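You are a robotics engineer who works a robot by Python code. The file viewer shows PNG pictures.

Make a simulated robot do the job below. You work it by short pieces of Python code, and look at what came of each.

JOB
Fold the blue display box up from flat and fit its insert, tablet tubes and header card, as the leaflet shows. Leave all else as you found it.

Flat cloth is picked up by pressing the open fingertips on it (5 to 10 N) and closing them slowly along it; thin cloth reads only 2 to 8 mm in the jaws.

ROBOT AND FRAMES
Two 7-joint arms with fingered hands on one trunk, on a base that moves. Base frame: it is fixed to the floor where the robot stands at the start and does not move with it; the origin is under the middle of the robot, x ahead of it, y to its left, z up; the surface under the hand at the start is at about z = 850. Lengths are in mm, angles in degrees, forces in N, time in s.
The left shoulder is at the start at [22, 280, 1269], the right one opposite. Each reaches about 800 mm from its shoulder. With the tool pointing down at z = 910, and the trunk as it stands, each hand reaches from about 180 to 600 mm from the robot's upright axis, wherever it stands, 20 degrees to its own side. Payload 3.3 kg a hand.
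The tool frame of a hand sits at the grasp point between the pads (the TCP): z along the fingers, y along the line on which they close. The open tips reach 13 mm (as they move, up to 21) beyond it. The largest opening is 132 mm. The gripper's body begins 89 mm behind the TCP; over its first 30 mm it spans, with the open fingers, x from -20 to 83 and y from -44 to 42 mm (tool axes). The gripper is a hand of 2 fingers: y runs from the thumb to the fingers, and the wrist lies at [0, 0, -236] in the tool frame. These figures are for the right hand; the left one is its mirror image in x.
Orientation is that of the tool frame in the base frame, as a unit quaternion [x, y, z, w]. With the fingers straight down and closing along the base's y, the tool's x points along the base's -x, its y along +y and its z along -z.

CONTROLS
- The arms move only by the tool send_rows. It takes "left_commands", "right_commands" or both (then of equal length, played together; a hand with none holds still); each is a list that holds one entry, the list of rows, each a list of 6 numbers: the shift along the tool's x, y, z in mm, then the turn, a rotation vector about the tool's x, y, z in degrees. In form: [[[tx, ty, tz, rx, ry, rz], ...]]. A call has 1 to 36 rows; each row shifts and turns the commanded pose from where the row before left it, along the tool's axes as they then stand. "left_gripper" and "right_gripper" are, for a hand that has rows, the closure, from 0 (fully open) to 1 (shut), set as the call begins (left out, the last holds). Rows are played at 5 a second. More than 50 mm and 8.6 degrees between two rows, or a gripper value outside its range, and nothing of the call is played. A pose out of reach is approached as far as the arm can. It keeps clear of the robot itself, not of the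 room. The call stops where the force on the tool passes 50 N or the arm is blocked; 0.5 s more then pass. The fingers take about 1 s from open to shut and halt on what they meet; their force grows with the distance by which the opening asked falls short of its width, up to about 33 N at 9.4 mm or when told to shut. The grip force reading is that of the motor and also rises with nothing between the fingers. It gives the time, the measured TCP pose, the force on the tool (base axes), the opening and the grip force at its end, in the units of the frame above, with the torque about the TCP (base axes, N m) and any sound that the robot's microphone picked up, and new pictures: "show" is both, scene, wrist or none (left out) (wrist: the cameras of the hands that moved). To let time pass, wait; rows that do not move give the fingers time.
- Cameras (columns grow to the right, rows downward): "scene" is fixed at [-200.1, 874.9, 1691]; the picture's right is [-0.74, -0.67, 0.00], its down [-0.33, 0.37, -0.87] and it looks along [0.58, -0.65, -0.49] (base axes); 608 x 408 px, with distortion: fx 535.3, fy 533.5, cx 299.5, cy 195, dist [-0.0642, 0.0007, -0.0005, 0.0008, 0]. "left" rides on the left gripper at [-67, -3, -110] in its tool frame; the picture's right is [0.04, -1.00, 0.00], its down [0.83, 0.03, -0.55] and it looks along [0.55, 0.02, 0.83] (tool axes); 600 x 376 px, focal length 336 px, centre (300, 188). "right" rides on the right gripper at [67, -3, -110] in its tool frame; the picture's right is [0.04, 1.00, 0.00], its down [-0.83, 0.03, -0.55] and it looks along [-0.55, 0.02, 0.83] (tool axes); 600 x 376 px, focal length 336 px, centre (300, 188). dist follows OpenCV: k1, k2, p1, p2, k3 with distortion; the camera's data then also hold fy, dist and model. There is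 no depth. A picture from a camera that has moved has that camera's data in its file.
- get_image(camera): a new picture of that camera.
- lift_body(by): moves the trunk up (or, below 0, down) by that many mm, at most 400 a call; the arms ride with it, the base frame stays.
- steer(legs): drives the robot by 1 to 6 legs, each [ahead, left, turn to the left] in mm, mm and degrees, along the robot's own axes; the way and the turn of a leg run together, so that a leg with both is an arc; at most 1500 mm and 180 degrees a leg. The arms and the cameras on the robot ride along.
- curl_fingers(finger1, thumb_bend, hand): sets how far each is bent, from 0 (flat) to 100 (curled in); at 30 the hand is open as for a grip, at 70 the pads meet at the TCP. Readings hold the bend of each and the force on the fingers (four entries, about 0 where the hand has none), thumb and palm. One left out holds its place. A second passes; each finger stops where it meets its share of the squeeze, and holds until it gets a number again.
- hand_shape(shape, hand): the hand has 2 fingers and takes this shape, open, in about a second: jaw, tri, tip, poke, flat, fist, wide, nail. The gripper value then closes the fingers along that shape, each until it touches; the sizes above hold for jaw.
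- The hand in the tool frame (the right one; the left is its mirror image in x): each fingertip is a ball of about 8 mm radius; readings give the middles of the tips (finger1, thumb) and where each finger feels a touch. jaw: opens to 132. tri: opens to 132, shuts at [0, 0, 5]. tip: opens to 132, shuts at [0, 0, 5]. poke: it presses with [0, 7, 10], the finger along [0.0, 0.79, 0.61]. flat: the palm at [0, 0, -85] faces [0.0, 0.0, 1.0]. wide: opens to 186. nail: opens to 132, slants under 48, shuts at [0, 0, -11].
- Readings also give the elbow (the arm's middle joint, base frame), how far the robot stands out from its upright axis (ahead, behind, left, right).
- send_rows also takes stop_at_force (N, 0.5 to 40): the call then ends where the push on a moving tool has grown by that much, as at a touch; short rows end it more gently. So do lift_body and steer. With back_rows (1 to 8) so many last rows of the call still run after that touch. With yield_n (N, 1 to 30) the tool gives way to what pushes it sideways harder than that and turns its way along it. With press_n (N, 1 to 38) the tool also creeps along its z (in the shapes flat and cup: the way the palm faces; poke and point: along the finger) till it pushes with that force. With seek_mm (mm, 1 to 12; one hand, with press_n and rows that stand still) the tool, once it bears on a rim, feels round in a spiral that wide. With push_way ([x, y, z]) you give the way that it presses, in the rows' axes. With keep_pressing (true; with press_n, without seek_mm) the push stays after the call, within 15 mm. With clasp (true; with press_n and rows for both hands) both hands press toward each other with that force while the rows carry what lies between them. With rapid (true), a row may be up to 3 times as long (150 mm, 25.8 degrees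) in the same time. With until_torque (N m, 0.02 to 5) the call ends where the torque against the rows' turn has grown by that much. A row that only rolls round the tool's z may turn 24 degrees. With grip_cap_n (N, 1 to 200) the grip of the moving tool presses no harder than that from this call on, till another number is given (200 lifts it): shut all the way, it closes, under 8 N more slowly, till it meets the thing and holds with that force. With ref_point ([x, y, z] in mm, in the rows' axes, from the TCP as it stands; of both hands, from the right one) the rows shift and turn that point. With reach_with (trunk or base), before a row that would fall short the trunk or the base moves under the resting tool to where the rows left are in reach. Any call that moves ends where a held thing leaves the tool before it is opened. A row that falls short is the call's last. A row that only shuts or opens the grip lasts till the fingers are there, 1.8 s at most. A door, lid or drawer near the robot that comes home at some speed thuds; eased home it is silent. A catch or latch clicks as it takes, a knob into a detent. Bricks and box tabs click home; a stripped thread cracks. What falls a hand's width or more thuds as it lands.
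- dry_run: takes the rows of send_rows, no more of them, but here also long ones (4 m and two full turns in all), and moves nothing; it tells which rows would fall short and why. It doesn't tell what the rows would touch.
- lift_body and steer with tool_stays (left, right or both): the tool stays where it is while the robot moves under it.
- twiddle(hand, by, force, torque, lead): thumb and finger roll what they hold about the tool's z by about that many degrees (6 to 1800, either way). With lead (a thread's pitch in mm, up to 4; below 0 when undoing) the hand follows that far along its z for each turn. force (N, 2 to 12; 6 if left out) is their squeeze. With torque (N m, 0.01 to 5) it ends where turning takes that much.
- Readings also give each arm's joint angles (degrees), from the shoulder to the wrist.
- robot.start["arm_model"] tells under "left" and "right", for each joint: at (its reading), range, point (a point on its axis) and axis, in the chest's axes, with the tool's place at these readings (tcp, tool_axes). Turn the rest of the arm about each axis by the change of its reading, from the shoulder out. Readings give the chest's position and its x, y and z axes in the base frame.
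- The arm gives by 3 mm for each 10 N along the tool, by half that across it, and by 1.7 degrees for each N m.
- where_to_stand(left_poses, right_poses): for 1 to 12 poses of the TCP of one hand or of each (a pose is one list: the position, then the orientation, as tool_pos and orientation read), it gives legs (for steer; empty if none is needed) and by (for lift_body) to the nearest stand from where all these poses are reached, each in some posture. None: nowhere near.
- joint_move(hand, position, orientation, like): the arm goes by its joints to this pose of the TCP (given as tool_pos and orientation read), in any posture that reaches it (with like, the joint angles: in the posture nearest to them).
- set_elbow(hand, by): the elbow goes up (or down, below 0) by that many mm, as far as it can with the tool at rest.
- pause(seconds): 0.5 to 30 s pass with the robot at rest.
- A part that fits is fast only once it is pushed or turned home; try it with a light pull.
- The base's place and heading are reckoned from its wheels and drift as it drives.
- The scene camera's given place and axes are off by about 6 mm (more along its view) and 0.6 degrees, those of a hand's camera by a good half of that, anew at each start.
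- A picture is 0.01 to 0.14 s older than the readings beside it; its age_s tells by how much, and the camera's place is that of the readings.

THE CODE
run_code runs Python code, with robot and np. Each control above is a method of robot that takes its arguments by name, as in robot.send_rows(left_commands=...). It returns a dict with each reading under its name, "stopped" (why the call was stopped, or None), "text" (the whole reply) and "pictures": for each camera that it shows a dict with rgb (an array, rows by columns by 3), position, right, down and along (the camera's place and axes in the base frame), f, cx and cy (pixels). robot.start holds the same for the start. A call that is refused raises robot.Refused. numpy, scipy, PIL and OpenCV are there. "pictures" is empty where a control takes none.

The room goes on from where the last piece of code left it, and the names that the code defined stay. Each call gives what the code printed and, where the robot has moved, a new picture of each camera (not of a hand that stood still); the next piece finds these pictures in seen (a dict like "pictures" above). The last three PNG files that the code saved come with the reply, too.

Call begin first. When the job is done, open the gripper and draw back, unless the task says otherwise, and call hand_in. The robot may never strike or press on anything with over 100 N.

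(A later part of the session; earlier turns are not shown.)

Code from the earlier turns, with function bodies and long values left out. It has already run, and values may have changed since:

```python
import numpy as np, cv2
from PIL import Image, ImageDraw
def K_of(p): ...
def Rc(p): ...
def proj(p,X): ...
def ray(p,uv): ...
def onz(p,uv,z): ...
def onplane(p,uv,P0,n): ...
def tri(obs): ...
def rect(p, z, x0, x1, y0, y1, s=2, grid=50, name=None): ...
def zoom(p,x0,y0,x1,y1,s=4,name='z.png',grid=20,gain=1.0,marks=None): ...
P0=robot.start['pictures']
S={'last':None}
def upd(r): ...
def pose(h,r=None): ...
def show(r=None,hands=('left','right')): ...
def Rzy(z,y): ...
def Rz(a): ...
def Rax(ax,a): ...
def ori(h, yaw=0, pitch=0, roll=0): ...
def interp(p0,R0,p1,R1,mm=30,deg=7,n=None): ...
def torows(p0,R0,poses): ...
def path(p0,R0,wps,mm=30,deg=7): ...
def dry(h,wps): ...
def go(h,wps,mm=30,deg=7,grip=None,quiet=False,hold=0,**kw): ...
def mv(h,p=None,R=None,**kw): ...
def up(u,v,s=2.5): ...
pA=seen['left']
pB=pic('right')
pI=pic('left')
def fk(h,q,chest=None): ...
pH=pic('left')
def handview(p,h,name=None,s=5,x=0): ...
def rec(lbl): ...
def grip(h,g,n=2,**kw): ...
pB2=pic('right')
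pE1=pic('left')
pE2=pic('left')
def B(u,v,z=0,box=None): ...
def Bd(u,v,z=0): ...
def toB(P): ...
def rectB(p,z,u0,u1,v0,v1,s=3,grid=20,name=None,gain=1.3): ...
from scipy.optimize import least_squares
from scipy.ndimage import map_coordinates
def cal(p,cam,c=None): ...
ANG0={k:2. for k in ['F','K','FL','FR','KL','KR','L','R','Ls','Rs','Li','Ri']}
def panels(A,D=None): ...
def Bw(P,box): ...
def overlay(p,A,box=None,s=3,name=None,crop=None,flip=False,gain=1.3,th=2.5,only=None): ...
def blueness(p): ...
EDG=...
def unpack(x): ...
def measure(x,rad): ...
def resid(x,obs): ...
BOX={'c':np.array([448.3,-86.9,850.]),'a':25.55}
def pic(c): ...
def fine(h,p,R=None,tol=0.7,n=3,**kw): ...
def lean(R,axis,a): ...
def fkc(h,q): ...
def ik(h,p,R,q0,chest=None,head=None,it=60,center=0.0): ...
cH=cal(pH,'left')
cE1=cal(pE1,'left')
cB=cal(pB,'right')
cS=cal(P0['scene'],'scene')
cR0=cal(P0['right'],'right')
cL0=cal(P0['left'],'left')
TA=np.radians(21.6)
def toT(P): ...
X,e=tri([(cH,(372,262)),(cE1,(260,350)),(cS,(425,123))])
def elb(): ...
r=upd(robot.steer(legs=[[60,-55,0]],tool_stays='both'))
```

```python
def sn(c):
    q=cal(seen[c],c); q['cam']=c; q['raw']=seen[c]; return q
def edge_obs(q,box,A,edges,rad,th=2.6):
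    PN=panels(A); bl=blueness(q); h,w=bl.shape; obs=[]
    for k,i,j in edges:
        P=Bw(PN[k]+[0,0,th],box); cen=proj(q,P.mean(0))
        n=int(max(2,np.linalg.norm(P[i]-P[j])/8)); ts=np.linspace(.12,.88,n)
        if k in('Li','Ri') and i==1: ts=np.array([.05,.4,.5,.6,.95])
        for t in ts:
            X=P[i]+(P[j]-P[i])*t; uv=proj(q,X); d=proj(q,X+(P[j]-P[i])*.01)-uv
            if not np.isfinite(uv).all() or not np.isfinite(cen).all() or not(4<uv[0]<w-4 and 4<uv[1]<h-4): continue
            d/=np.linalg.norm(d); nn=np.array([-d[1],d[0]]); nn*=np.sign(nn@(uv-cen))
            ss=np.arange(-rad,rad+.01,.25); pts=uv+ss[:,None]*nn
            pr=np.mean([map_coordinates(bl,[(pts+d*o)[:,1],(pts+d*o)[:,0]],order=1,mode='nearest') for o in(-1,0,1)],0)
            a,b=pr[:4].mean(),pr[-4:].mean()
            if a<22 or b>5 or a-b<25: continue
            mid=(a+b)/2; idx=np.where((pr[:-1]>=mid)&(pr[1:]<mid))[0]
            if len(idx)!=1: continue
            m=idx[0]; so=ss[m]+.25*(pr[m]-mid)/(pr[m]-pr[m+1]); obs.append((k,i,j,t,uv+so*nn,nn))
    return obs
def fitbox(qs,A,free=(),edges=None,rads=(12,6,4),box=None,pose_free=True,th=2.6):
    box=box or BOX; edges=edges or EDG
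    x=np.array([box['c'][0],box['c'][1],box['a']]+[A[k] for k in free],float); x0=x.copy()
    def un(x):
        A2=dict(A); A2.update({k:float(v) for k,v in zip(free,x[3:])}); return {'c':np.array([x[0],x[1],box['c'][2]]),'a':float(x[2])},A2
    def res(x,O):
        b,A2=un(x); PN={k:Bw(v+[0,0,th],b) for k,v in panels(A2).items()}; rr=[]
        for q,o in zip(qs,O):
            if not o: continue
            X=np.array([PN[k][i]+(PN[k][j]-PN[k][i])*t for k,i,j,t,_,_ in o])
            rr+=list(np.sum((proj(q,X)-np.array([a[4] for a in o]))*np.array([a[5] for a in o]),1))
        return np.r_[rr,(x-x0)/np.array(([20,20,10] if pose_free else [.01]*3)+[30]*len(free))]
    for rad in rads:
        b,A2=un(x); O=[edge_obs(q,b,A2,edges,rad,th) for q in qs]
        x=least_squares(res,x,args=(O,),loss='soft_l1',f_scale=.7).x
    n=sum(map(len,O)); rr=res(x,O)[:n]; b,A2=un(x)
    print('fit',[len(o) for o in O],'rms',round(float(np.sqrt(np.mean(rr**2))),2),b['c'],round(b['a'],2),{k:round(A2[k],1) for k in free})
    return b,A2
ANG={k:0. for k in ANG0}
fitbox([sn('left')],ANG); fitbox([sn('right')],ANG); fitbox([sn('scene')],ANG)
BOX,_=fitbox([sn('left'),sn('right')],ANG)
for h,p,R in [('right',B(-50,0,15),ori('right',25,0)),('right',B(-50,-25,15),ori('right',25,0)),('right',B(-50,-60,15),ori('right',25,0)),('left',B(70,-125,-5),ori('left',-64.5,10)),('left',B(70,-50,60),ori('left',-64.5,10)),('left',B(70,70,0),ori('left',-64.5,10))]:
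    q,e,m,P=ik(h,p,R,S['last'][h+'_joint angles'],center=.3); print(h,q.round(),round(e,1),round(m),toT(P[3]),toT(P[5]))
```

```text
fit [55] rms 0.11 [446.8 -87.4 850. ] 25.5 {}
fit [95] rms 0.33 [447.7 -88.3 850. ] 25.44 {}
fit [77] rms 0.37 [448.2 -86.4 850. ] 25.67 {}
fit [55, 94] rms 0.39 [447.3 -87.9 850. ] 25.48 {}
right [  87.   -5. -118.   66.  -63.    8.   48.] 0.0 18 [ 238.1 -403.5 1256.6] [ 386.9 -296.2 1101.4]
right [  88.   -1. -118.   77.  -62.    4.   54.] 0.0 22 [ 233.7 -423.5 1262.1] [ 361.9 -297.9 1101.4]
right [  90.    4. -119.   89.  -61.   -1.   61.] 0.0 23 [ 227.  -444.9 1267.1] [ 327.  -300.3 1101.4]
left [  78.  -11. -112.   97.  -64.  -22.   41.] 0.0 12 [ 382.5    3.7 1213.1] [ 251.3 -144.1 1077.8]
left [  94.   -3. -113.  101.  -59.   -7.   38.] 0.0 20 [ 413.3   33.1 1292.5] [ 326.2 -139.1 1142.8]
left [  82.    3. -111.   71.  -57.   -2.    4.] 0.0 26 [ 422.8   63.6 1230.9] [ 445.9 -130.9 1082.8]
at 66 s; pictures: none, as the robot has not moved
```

```python
r=mv('left',[350,150,1040],ori('left',0,0),quiet=True)
RH=ori('right',25.5,0)
r=go('right',[(B(-5,0,130),RH),(B(-5,0,30),RH)],grip=0.1); elb()
print(fine('right',B(-5,0,26),RH))
r=mv('right',B(-5,0,8),RH,mm=2,stop_at_force=3); elb()
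print(r['text'])
```

```text
t 70.7 stopped: None {}
  right [451.1 -92.5 881. ] y [-0.43, 0.9, -0.0] z [0.0, 0.0, -1.0] F [0.6, -0.1, 1.4] w 117.4 g 0.1 J [90, -10, -117, 68, -64, 8, 55]
   err [ 1.6 -0.1  1. ] 0.3
  elbows T: L [ 426.5  198.5 1405.7] R [ 243.5 -378.9 1271.9] base [64.5, -54.4, -0.3] chest [67.2, -53.6, 1286.8]
[ 0.2 -0.6  0.3]
t 74.7 stopped: stopped in row 8 (right hand): the force on the tool changed by as much as was asked; the commanded pose now lies on the row's line, as far along as the tool got {}
  right [448.5 -90.8 865.4] y [-0.43, 0.9, 0.0] z [0.0, 0.0, -1.0] F [0.8, -1.0, 1.1] w 117.4 g 0.0 J [89, -10, -120, 68, -62, 9, 56]
   err [-1.   1.6  7.4] 0.4
  elbows T: L [ 424.2  201.2 1404.1] R [ 244.5 -373.7 1261.7] base [64.5, -54.4, -0.3] chest [66.8, -53.6, 1284.9]
t: 74.7
left_tool_pos: [349.5, 151.0, 1038.9]
left_orientation: [1.0, 0.001, -0.001, 0.001]
left_force: [0.8, -0.5, -0.4]
left_wrist_torque: [0.02, 0.0, -0.02]
left_grip_width: 131.8
left_finger_force: 0.2
left_shape: jaw
left_bend: [30.0, 25.0]
left_finger forces: [0.1, 0.1, 0.1, 0.0, 0.0, 0.0]
left_fingertips: [[-0.1, 73.3, 4.9], [0.4, -73.8, 5.4]]
left_joint angles: [119.4, 29.2, -109.6, 132.6, -69.5, 15.1, 101.9]
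left_elbow: [320.4, 343.2, 1404.1]
right_tool_pos: [448.5, -90.8, 865.4]
right_orientation: [-0.218, 0.976, 0.001, 0.002]
right_force: [0.8, -1.0, 1.1]
right_wrist_torque: [0.02, -0.02, 0.0]
right_grip_width: 117.4
right_finger_force: 0.0
right_shape: jaw
right_bend: [34.0, 35.0]
right_finger forces: [0.9, 0.0, 0.0, 0.1, 0.5, 0.1]
right_fingertips: [[0.0, 67.4, 3.9], [-0.3, -67.9, 3.8]]
right_touch: [[2.3, 70.5, 12.9], [0.1, -68.2, 11.7]]
right_joint angles: [88.7, -10.4, -119.7, 67.7, -61.5, 8.7, 55.8]
right_elbow: [364.9, -257.5, 1261.7]
right joints allow a turn about the tool's z of: [130.0, -90.0]
trunk travel left (down, up): [-566.0, 195.0]
robot x, y, heading: [64.5, -54.4, -0.3]
stands out: [431.0, 310.0, 466.0, 339.0]
chest position: [66.8, -53.6, 1284.9]
chest axes: [[0.9999, 0.0006, -0.0122], [-0.0006, 1.0, -0.0011], [0.0122, 0.0011, 0.9999]]
stopped in row 8 (right hand): the force on the tool changed by as much as was asked; the commanded pose now lies on the row's line, as far along as the tool got
at 75 s; pictures: scene, right, left
```

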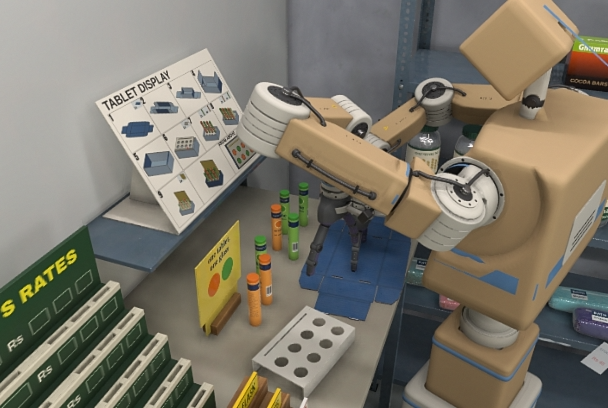

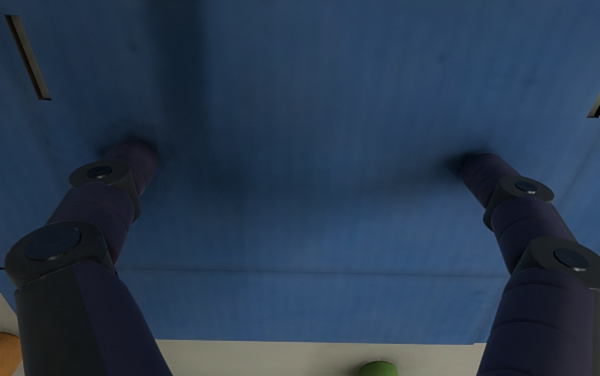

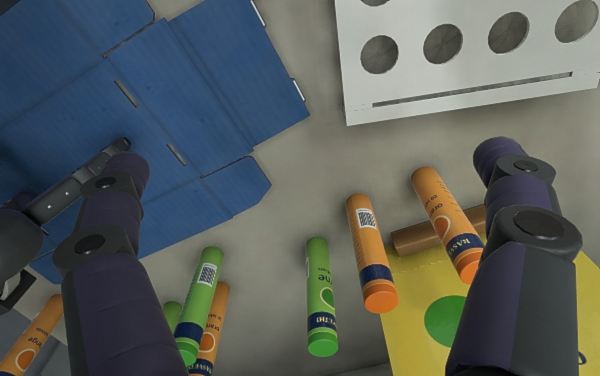

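```python
nT=np.array([np.cos(TA),np.sin(TA),0]); lT=np.array([-np.sin(TA),np.cos(TA),0]); Z=np.array([0,0,1.])
r=grip('right',0.1,n=4,press_n=6); show(r,('right',))
p,R=pose('right')
r=mv('right',p-27*nT,Rz(-3.9)*R,mm=3,deg=1,press_n=6); print(r['right_finger forces'])
p,R=pose('right'); r=mv('right',p+[0,0,130],R)
q=pic('right')
b0={'c':BOX['c']-27*nT,'a':21.6}
BOX,_=fitbox([q,pic('left'),pic('scene')],ANG,box=b0); print(toT(BOX['c']))
```

```text
t 75.7 stopped: None {}
  right [448.6 -90.9 865. ] y [-0.43, 0.9, -0.0] z [0.0, 0.0, -1.0] F [-0.1, -1.1, 5.2] w 118.2 g 0.2 J [89, -11, -120, 68, -62, 9, 56]
t 78.0 stopped: None {}
  right [ 425.4 -100.3  865.5] y [-0.37, 0.93, 0.0] z [0.01, 0.01, -1.0] F [1.6, 1.4, 6.0] w 118.9 g 0.1 J [88, -6, -117, 78, -63, 3, 64]
   err [1.9 0.5 0.5] 0.5
[3.0, 0.1, 0.0, 0.0, 3.2, 0.0]
t 79.6 stopped: None {}
  right [424.9 -99.6 991.7] y [-0.37, 0.93, -0.0] z [0.0, 0.0, -1.0] F [-0.1, -0.3, -0.1] w 119.4 g 0.1 J [106, -3, -108, 89, -71, 16, 71]
   err [-0.5  0.7 -3.8] 0.3
fit [8, 12, 54] rms 1.35 [427.3 -90.9 850. ] 20.94 {}
[ 363.9 -241.8  850. ]
at 80 s; pictures: scene, right
```

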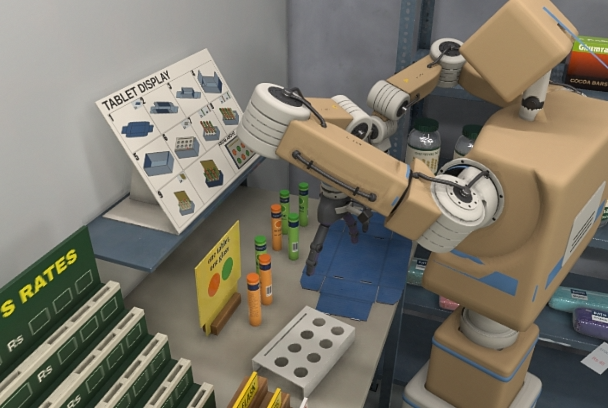

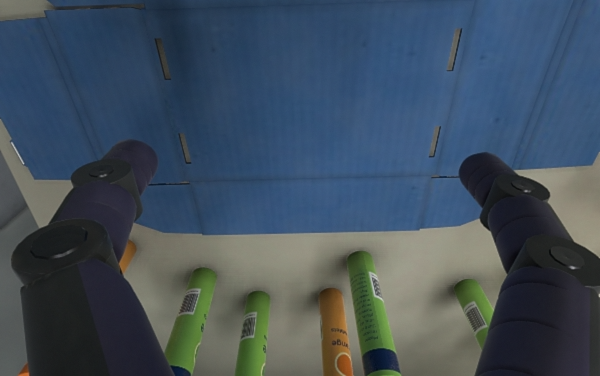

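```python
def rigid(Pm,Pw):
    Pm=np.array(Pm,float);Pw=np.array(Pw,float)[:,:2]; a=Pm[:,[1,0]]; ca,cw=a.mean(0),Pw.mean(0); A=a-ca;W=Pw-cw
    th=np.arctan2(np.sum(A[:,0]*W[:,1]-A[:,1]*W[:,0]),np.sum(A*W)); Rm=np.array([[np.cos(th),-np.sin(th)],[np.sin(th),np.cos(th)]])
    c=cw-Rm@ca; return {'c':np.array([c[0],c[1],850.]),'a':float(np.degrees(th))}, np.linalg.norm(a@Rm.T+c-Pw,axis=1)
b0,e=rigid([(-102,-35.5),(-102,35.5),(102,-35.5),(102,35.5)],[onz(q,uv,852.6) for uv in [(163,59),(184,148),(454,49),(434,141)]]); print(b0,e)
qL=pic('left')
BOX,_=fitbox([q,qL,pic('scene')],ANG,box=b0,rads=(6,4)); print(toT(BOX['c']))
overlay(q,ANG,name='a.png',s=2);overlay(qL,ANG,name='b.png',s=2);
```

```text
{'c': array([445.2, -87.7, 850. ]), 'a': 25.56138006338775} [1.2 0.6 0.5 1. ]
fit [54, 49, 55] rms 0.57 [444.7 -87.8 850. ] 25.75 {}
[ 381.1 -245.3  850. ]
at 80 s; pictures: a.png, b.png
```

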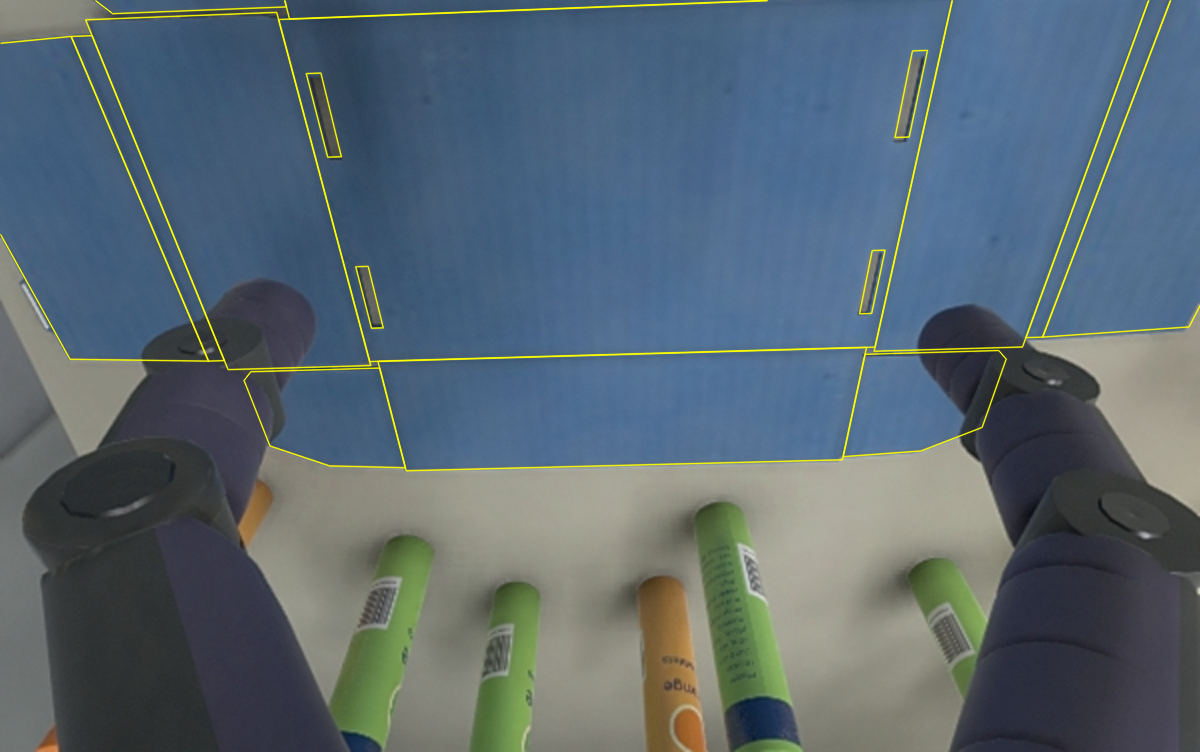

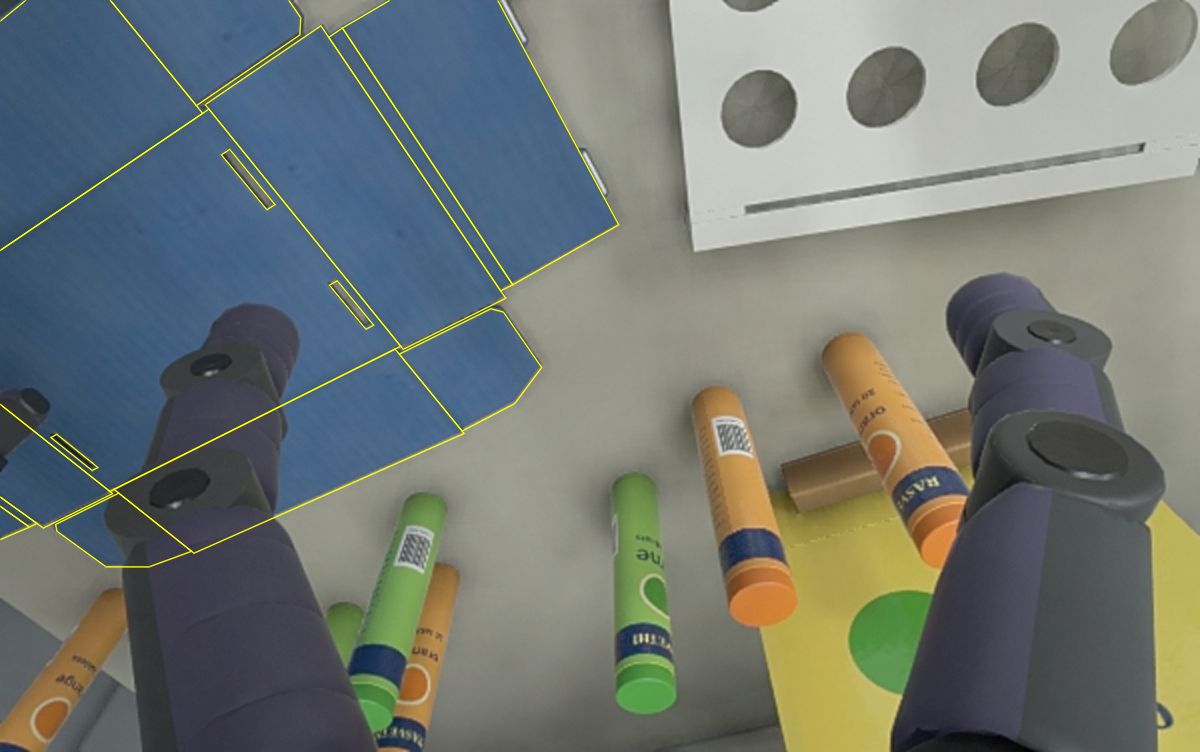

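```python
upd(robot.hand_shape(shape='wide',hand='right'))
RH=ori('right',25.7,0)
r=go('right',[(B(0,0,20),RH)],grip=0.1); print(r['right_fingertips'])
zt=np.mean([f[2] for f in r['right_fingertips']])+8
r=mv('right',B(0,0,zt-3),RH,mm=2,stop_at_force=3)
r=upd(robot.send_rows(right_commands=[[[0]*6]*4],press_n=6)); print(r.get('right_touch'),r['right_fingertips'])
p,R=pose('right')
r=mv('right',p-26*nT,Rz(-4.1)*R,mm=3,deg=1,press_n=6); print(r['right_finger forces'],r.get('right_touch'))
p,R=pose('right'); r=mv('right',p+[0,0,140],R)
q=pic('right')
b0={'c':BOX['c']-25*nT,'a':21.6}
b1,_=fitbox([q,pic('left'),pic('scene')],ANG,box=b0); print(toT(b1['c']))
overlay(q,ANG,b1,name='a.png',s=2);
```

```text
t 82.0 stopped: None {}
  right [445.2 -89.4 871.3] y [-0.43, 0.9, 0.01] z [-0.0, 0.01, -1.0] F [0.0, -0.8, -0.2] w 166.2 g 0.0 J [89, -11, -121, 68, -60, 9, 57]
   err [ 0.5 -1.6  1.3] 0.4
[[-0.5, 90.2, -6.0], [-0.1, -91.7, -6.9]]
t 84.8 stopped: stopped in row 12 (right hand): the force on the tool changed by as much as was asked; the commanded pose now lies on the row's line, as far along as the tool got {}
  right [444.3 -88.5 852.9] y [-0.43, 0.9, 0.0] z [0.0, 0.0, -1.0] F [0.3, 0.6, 1.3] w 167.5 g 0.1 J [86, -12, -122, 65, -60, 9, 56]
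   err [-0.4 -0.7  4.4] 0.3
[[-0.3, 92.1, -0.5], [-0.2, -93.2, -0.3]] [[0.0, 92.6, -6.9], [0.0, -93.2, -6.8]]
t 88.3 stopped: None {}
  right [419.6 -97.8 854. ] y [-0.37, 0.93, 0.0] z [0.0, 0.0, -1.0] F [1.5, -0.9, 3.2] w 168.7 g 3.7 J [86, -8, -119, 75, -61, 2, 64]
   err [-0.6  0.7  2.3] 0.2
[1.9, 0.0, 0.0, 0.0, 1.0, 0.0] [[-0.8, 89.8, 0.8], [-0.2, -91.5, 0.8]]
t 89.3 stopped: stopped in row 3 (right hand): the held thing left the tool; the commanded pose is now the measured one {}
  right [420.2 -98.1 873.3] y [-0.36, 0.93, 0.0] z [0.0, 0.0, -1.0] F [-0.4, 0.6, 0.8] w 166.6 g 0.0 J [88, -7, -116, 78, -64, 3, 65]
   err [   0.6   -0.3 -120.7] 0.2
fit [3, 26, 64] rms 1.37 [432.3 -90.5 850. ] 23.45 {}
[ 368.7 -243.3  850. ]
at 89 s; pictures: scene, right, a.png
```

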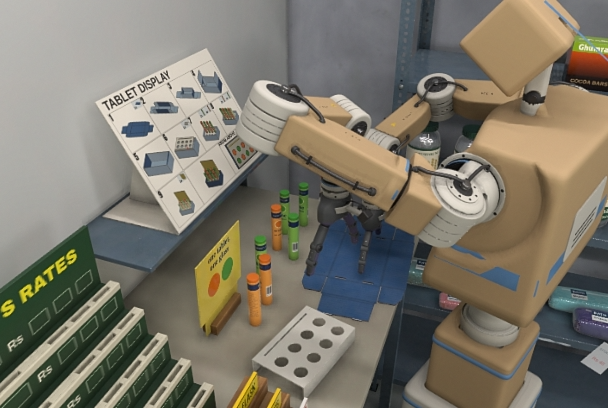

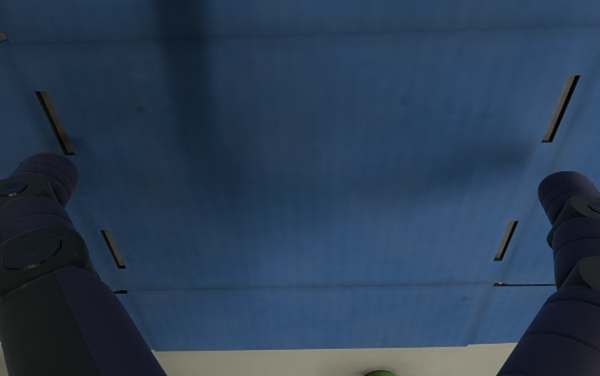

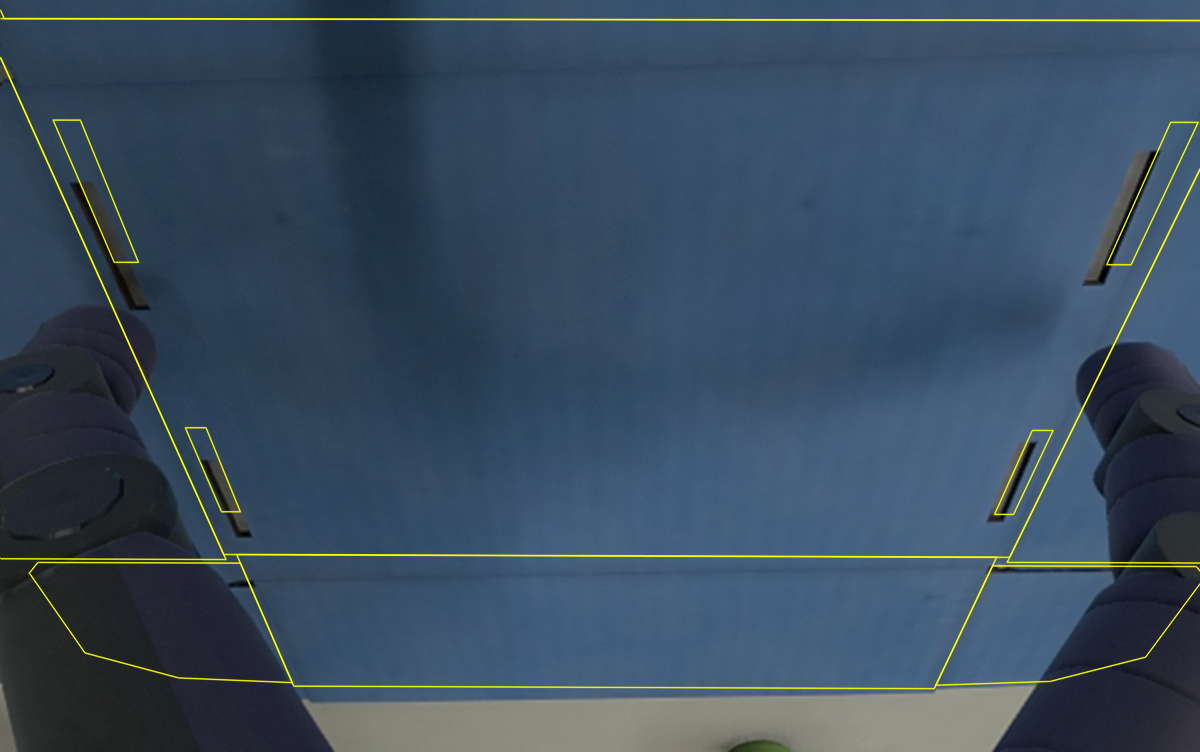

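```python
b0,e=rigid([(-102,-35.5),(-102,35.5),(102,-35.5),(102,35.5)],[onz(q,uv,852.6) for uv in [(54,122),(113,248),(560,108),(506,240)]]); print(b0,e)
upd(robot.hand_shape(shape='jaw',hand='right'))
r=mv('right',[440,-130,990],ori('right',25,0))
q=pic('right')
BOX,_=fitbox([q,pic('left')],ANG,box=b0,rads=(6,4)); print(toT(BOX['c']))
# tubes from several views
TUB={}
def tubefit(name,guess,qs,show_=False):
    pass
for nm,uv in [('o1',(113,280)),('g1',(183,306)),('g2',(234,331)),('o2',(303,331)),('g3',(329,295)),('g4',(425,326)),('o3',(490,306))]:
    X=onz(cB,uv,852); TUB[nm]=X; print(nm,X,toB(X))
```

```text
{'c': array([438.8, -89.5, 850. ]), 'a': 25.291078443324956} [1.1 1.4 1.3 1.2]
t 92.2 stopped: None {}
  right [ 438.9 -128.6  989.5] y [-0.42, 0.91, -0.0] z [0.0, 0.0, -1.0] F [0.1, 0.3, 0.7] w 132.2 g 0.0 J [107, 1, -111, 91, -69, 16, 64]
   err [-1.1  1.4 -0.5] 0.2
fit [54, 46] rms 0.55 [439.7 -90.2 850. ] 25.41 {}
[ 375.6 -245.8  850. ]
o1 [ 665.8 -196.3  852. ] [-192.8  158.8    2. ]
g1 [ 666.3 -114.   852. ] [-118.7  194.5    2. ]
g2 [675.7 -45.6 852. ] [-61.  232.3   2. ]
o2 [637.9  29.4 852. ] [ 23.  230.3   2. ]
g3 [575.   30.4 852. ] [ 51. 174.   2.]
g4 [563.8 158.2 852. ] [171.1 218.7   2. ]
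o3 [503.3 208.6 852. ] [242.6 185.6   2. ]
at 92 s; pictures: scene, right
```

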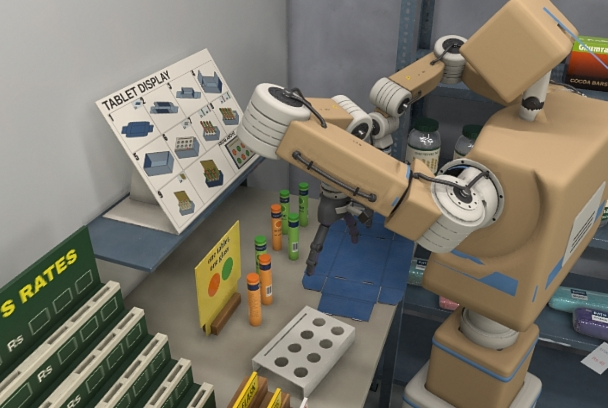

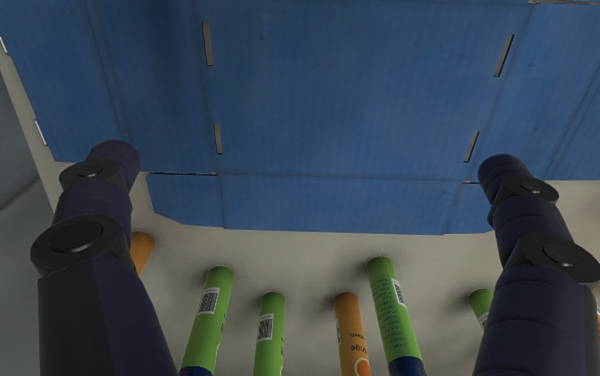

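```python
upd(robot.hand_shape(shape='nail',hand='left'))
r=grip('left',0.68); print(r['left_fingertips'],r['left_bend'])
ims=[pic('left')['rgb'][::-1,::-1]]
for f in (100,85,0):
    r=upd(robot.curl_fingers(finger1=f,hand='left')); print(f,r['left_fingertips'],r['left_bend'],r['left_finger forces'])
    ims.append(pic('left')['rgb'][::-1,::-1])
Image.fromarray(np.vstack([np.hstack(ims[:2]),np.hstack(ims[2:])])).save('a.png')
```

```text
[[-0.3, 28.8, -10.7], [0.5, -30.5, -12.4]] [61.0, 43.0]
100 [[-0.1, -19.9, -40.6], [-0.3, -29.8, -10.9]] [97.0, 40.0] [0.0, 0.1, 0.0, 0.0, 0.0, 0.0]
85 [[0.8, -13.9, -16.8], [0.1, -28.9, -11.9]] [85.0, 40.0] [0.0, 0.0, 0.1, 0.0, 0.0, 0.0]
0 [[0.3, 97.0, -9.8], [-0.3, -30.0, -11.3]] [8.0, 40.0] [0.0, 0.0, 0.1, 0.0, 0.0, 0.0]
at 99 s; pictures: scene, left, a.png
```

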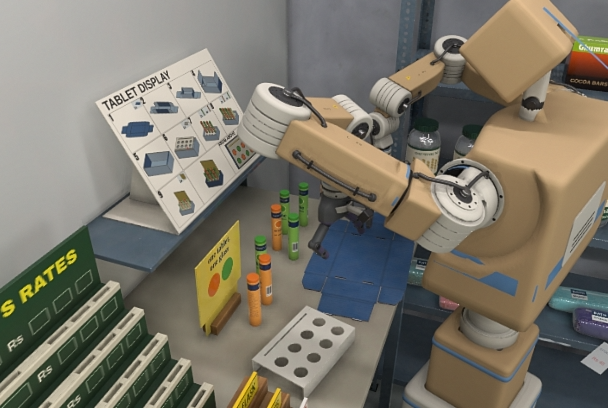

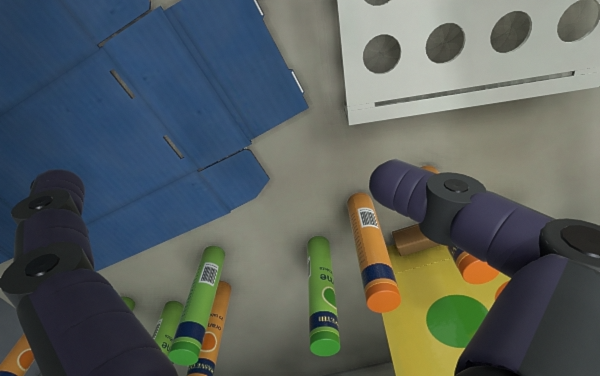

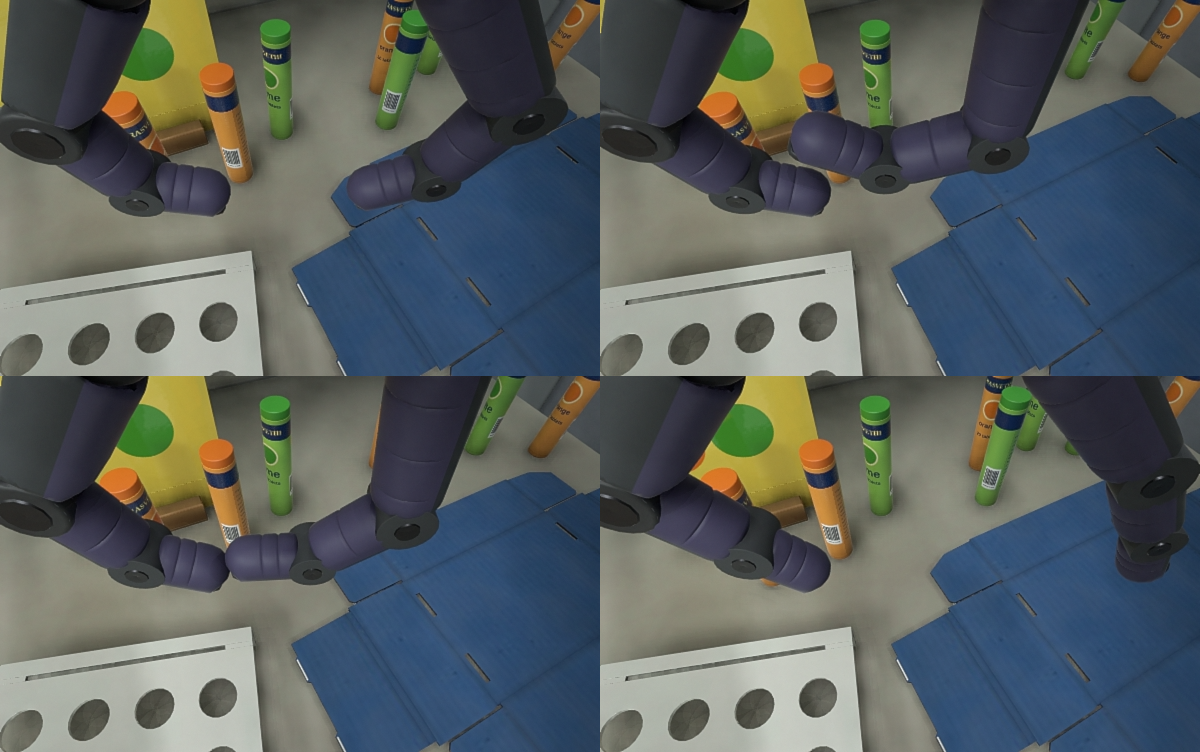

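```python
def tipw(h,i,r=None):
    r=r or S['last']; p,R=pose(h,r); return p+R.apply(r[h+'_fingertips'][i])
def hold(h,u,v,R,f=12,zapp=28):
    r=go(h,[(B(u,v,zapp),R)],quiet=True); 
    if r['stopped']: print(r['stopped']); return r
    r=mv(h,B(u,v,8),R,mm=3,stop_at_force=3,quiet=True)
    r=upd(robot.send_rows(**{h+'_commands':[[[0]*6]*5]},press_n=f,keep_pressing=True)); show(r,(h,)); print('   at',toB(pose(h)[0])); elb(); return r
grip('right',1,grip_cap_n=8)
RH=ori('right',25.4,0)
hold('right',-55,-5,RH)
RW=Rax(Bd(1,0,0),3)*ori('left',BOX['a']-90,4)
print(RW.as_matrix(), RW.apply([0,127,0]))
TH=np.array([0,-30,-11.3])
dry('left',[(B(100,138,130)-RW.apply(TH),RW),(B(100,138,9)-RW.apply(TH),RW)])
```

```text
t 109.8 stopped: None {}
  right [ 457.5 -144.3  867.3] y [-0.43, 0.9, -0.0] z [0.0, -0.0, -1.0] F [-1.3, -0.2, 11.9] w 0.0 g 8.0 J [92, -2, -122, 76, -59, 8, 54]
   at [-56.5  -7.1  17.3]
  elbows T: L [ 424.   201.6 1403.5] R [ 234.8 -416.8 1267.8] base [64.5, -54.4, -0.3] chest [65.5, -53.7, 1280.5]
[[ 0.4 -0.9 -0. ]
 [-0.9 -0.4 -0.1]
 [ 0.1  0.1 -1. ]] [-114.6  -54.4    6.6]
every row is in reach
left fingertips at the last pose, as now bent (base frame): [[402.0, 1.0, 867.0], [522.0, 58.0, 860.0]]
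at 110 s; pictures: scene, right, left
```

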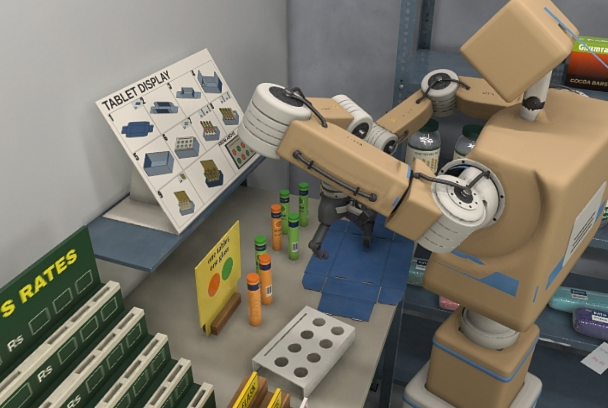

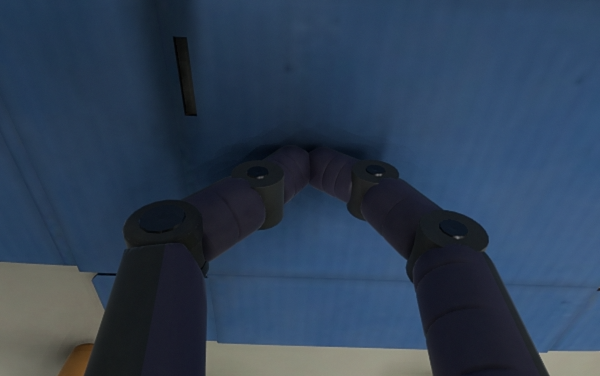

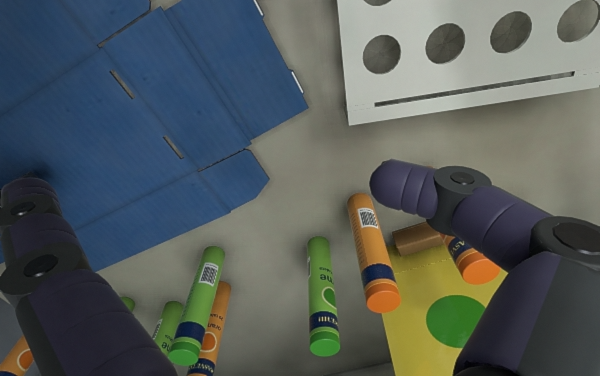

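```python
def tp(P,R,t): return (np.array(P)-R.apply(t),R)
r=go('left',[tp(B(102,90,170),RW,TH),tp(B(102,90,35),RW,TH),tp(B(102,139,22),RW,TH)])
print(fine('left',*tp(B(102,139,16),RW,TH)))
r=mv('left',*tp(B(102,139,4),RW,TH),mm=1.5,stop_at_force=2.5)
print(toB(tipw('left',1)),toB(tipw('left',0)),r.get('left_touch'),r['right_force'])
q=pic('left'); zoom(q,280,90,520,280,5,'a.png',gain=1.5);
```

```text
t 113.7 stopped: None {}
  left [494.9  43.6 863.5] y [-0.9, -0.43, 0.05] z [-0.02, -0.08, -1.0] F [-0.3, 0.1, -0.8] w 117.8 g 0.0 J [91, 0, -127, 67, -51, 16, 8]
   err [ 0.7 -4.1  1.2] 0.2
[0.9 0.6 1.3]
t 118.5 stopped: stopped in row 8 (left hand): the force on the tool changed by as much as was asked; the commanded pose now lies on the row's line, as far along as the tool got {}
  left [494.3  48.4 850.6] y [-0.9, -0.43, 0.05] z [-0.02, -0.08, -1.0] F [-0.3, 0.6, 0.2] w 117.7 g 0.6 J [89, 0, -127, 65, -50, 16, 7]
   err [0.1 0.7 6.3] 0.2
[102.6 139.8  11.1] [102.8   6.1  19.7] [None, [-5.0, -26.8, -2.3]] [0.3, -1.2, 12.0]
at 118 s; pictures: scene, left, a.png
```

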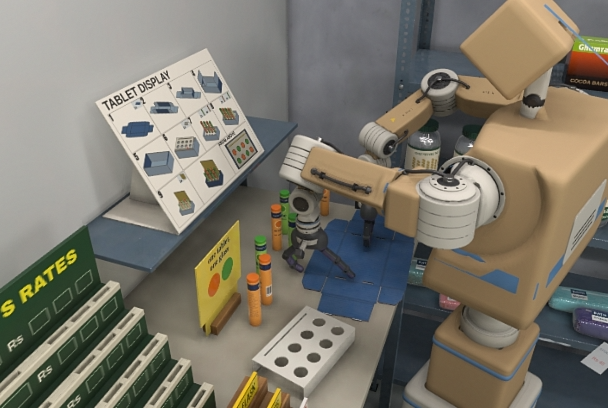

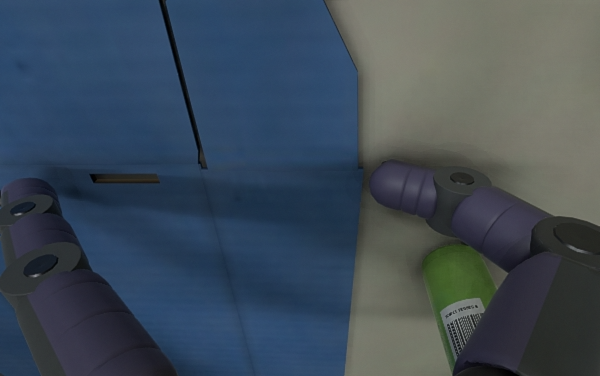

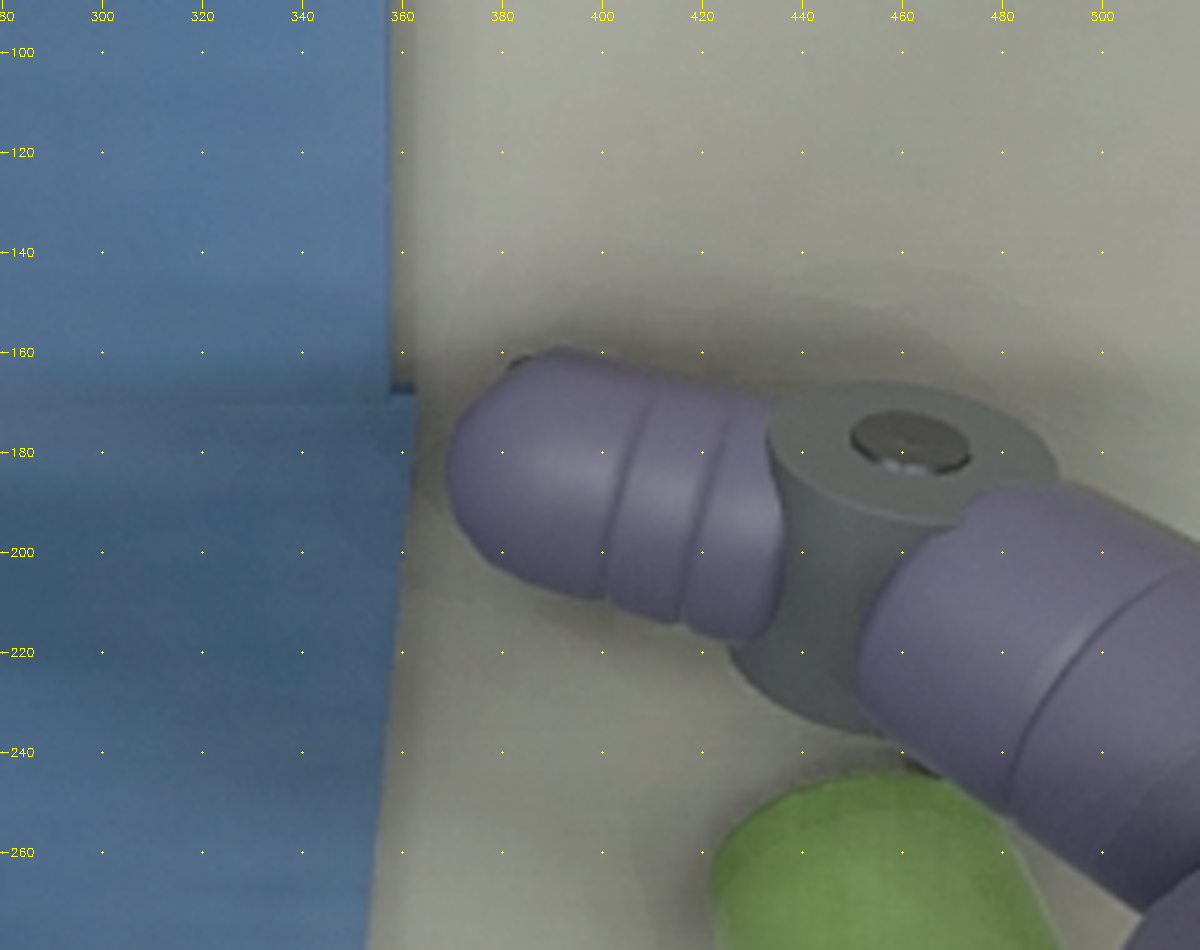

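```python
def rel(h,d,n=1,hold=0,**kw):
    p,R=pose(h); rows=[[float(x) for x in R.inv().apply(np.array(d,float)/n)]+[0,0,0]]*n+[[0.]*6]*hold
    return upd(robot.send_rows(**{h+'_commands':[rows]},**kw))
def Fb(h): 
    f=np.array(S['last'][h+'_force']); return toB(f+BOX['c'])
def st(h,i): 
    r=S['last']; print('tip',toB(tipw(h,i)),'F',Fb(h),'ff',r[h+'_finger forces'],'touch',r.get(h+'_touch'),r['stopped'] or '')
r=rel('left',Bd(-6,0),3,2,press_n=2.5); st('left',1)
for k in range(5):
    r=rel('left',Bd(0,-2),2,2,press_n=2.5); st('left',1)
    if Fb('left')[1]>6: break
q=pic('left'); zoom(q,280,90,520,280,5,'a.png',gain=1.5);
```

```text
tip [ 95.4 139.6  10.1] F [0.1 1.6 2.2] ff [0.0, 0.1, 0.0, 0.1, 1.7, 0.0] touch [None, [-4.8, -26.0, -3.2]] 
tip [ 96.9 137.1   9.4] F [0.2 0.7 3.8] ff [0.0, 0.0, 0.0, 0.0, 3.2, 0.1] touch [None, [-5.7, -26.0, -2.6]] 
tip [ 94.8 136.1   9.1] F [0.5 0.3 2.2] ff [0.0, 0.1, 0.0, 0.0, 2.1, 0.0] touch [None, [-4.9, -26.5, -2.6]] 
tip [ 96.8 134.8   9.5] F [0.1 0.6 1.8] ff [0.0, 0.0, 0.1, 0.0, 2.2, 0.1] touch [None, [-4.7, -25.8, -3.3]] 
tip [ 94.7 133.5   9.7] F [-0.2  1.9  2.1] ff [0.1, 0.0, 0.0, 0.0, 3.6, 0.1] touch [None, [-1.7, -26.8, -5.2]] 
tip [ 95.9 131.8   8.6] F [-0.1  3.   3.2] ff [0.1, 0.0, 0.0, 0.0, 4.2, 0.0] touch [None, [-1.1, -28.0, -4.1]]
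at 125 s; pictures: scene, left, a.png
```

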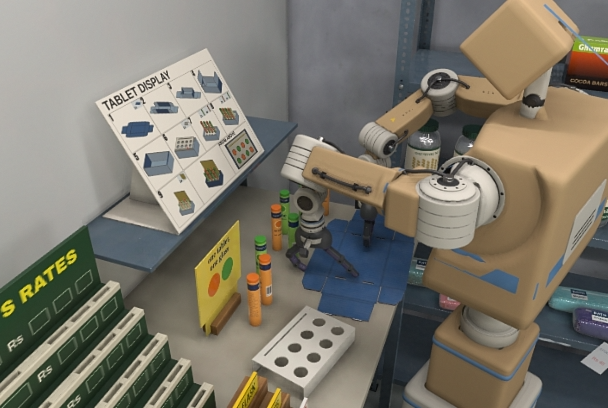

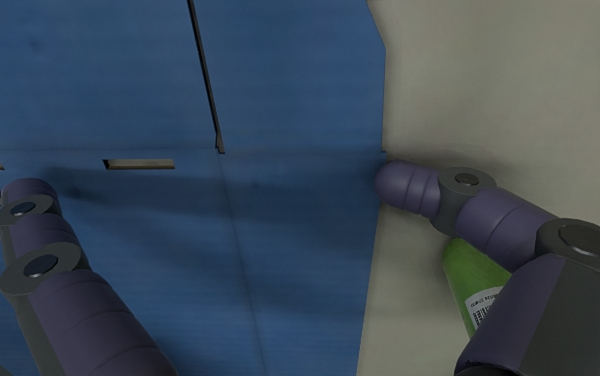

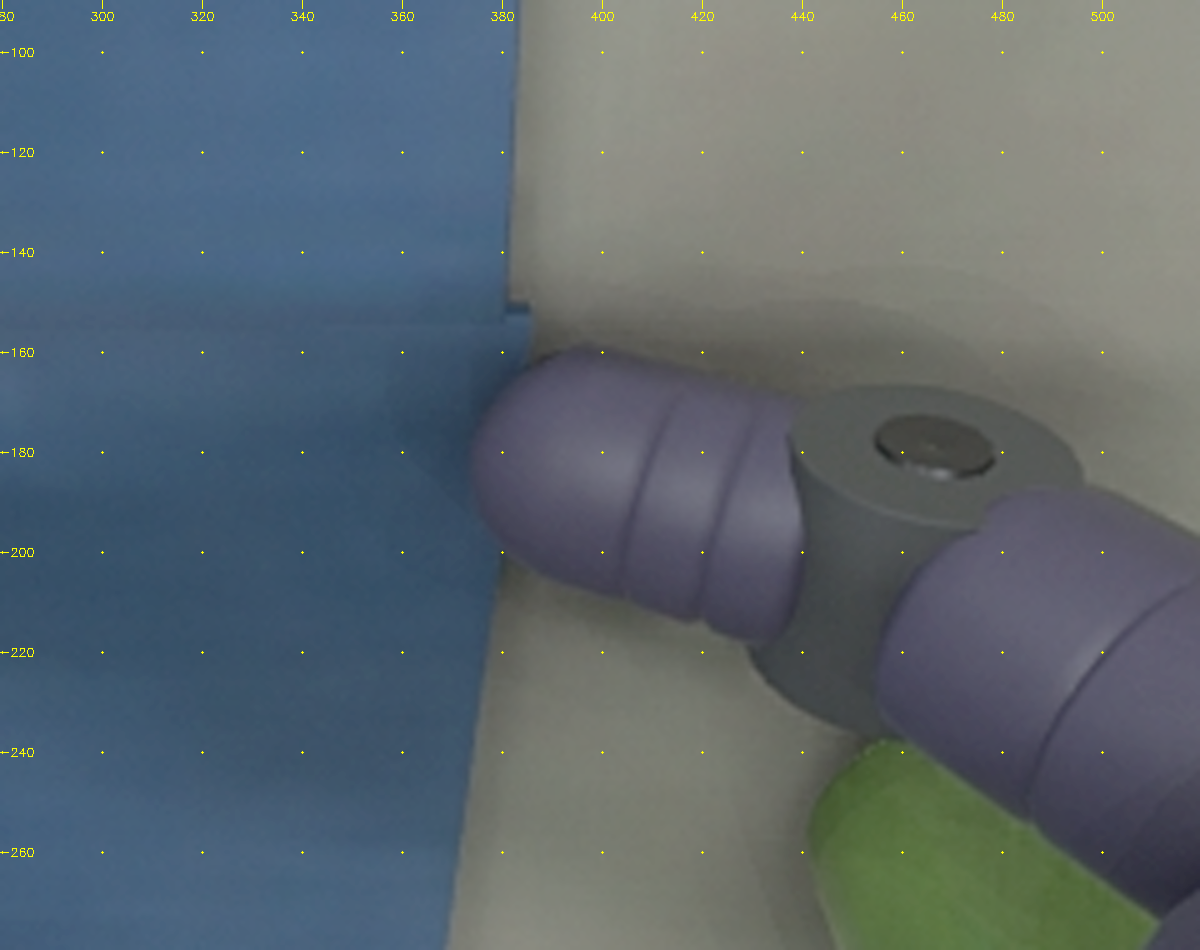

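```python
r=rel('left',Bd(0,-1.5),2,2,press_n=2); st('left',1)
for k in range(3):
    r=rel('left',Bd(0,-0.5,3),3,2); st('left',1)
q=pic('left'); zoom(q,280,90,520,280,5,'a.png',gain=1.5);
b,A=fitbox([q,pic('right'),pic('scene')],ANG,free=('K',),rads=(8,5))
```

```text
tip [ 97.3 131.9   9.7] F [1.  4.5 2.5] ff [0.0, 0.0, 0.0, 0.0, 5.1, 0.0] touch [None, [-0.5, -29.0, -3.3]] 
tip [ 96.2 132.1  11.7] F [0.3 1.6 0.1] ff [0.1, 0.1, 0.0, 0.0, 1.7, 0.0] touch [None, [-0.1, -29.1, -0.8]] 
tip [ 95.4 130.9  12.1] F [-0.5  2.5 -0.9] ff [0.1, 0.0, 0.0, 0.0, 2.5, 0.1] touch [None, [-4.0, -30.5, -1.1]] 
tip [ 96.1 128.   19.5] F [0.2 0.3 0.5] ff [0.1, 0.0, 0.0, 0.0, 0.0, 0.1] touch None 
fit [29, 26, 74] rms 0.54 [438.4 -89.2 850. ] 26.01 {'K': 1.0}
at 129 s; pictures: scene, left, a.png
```

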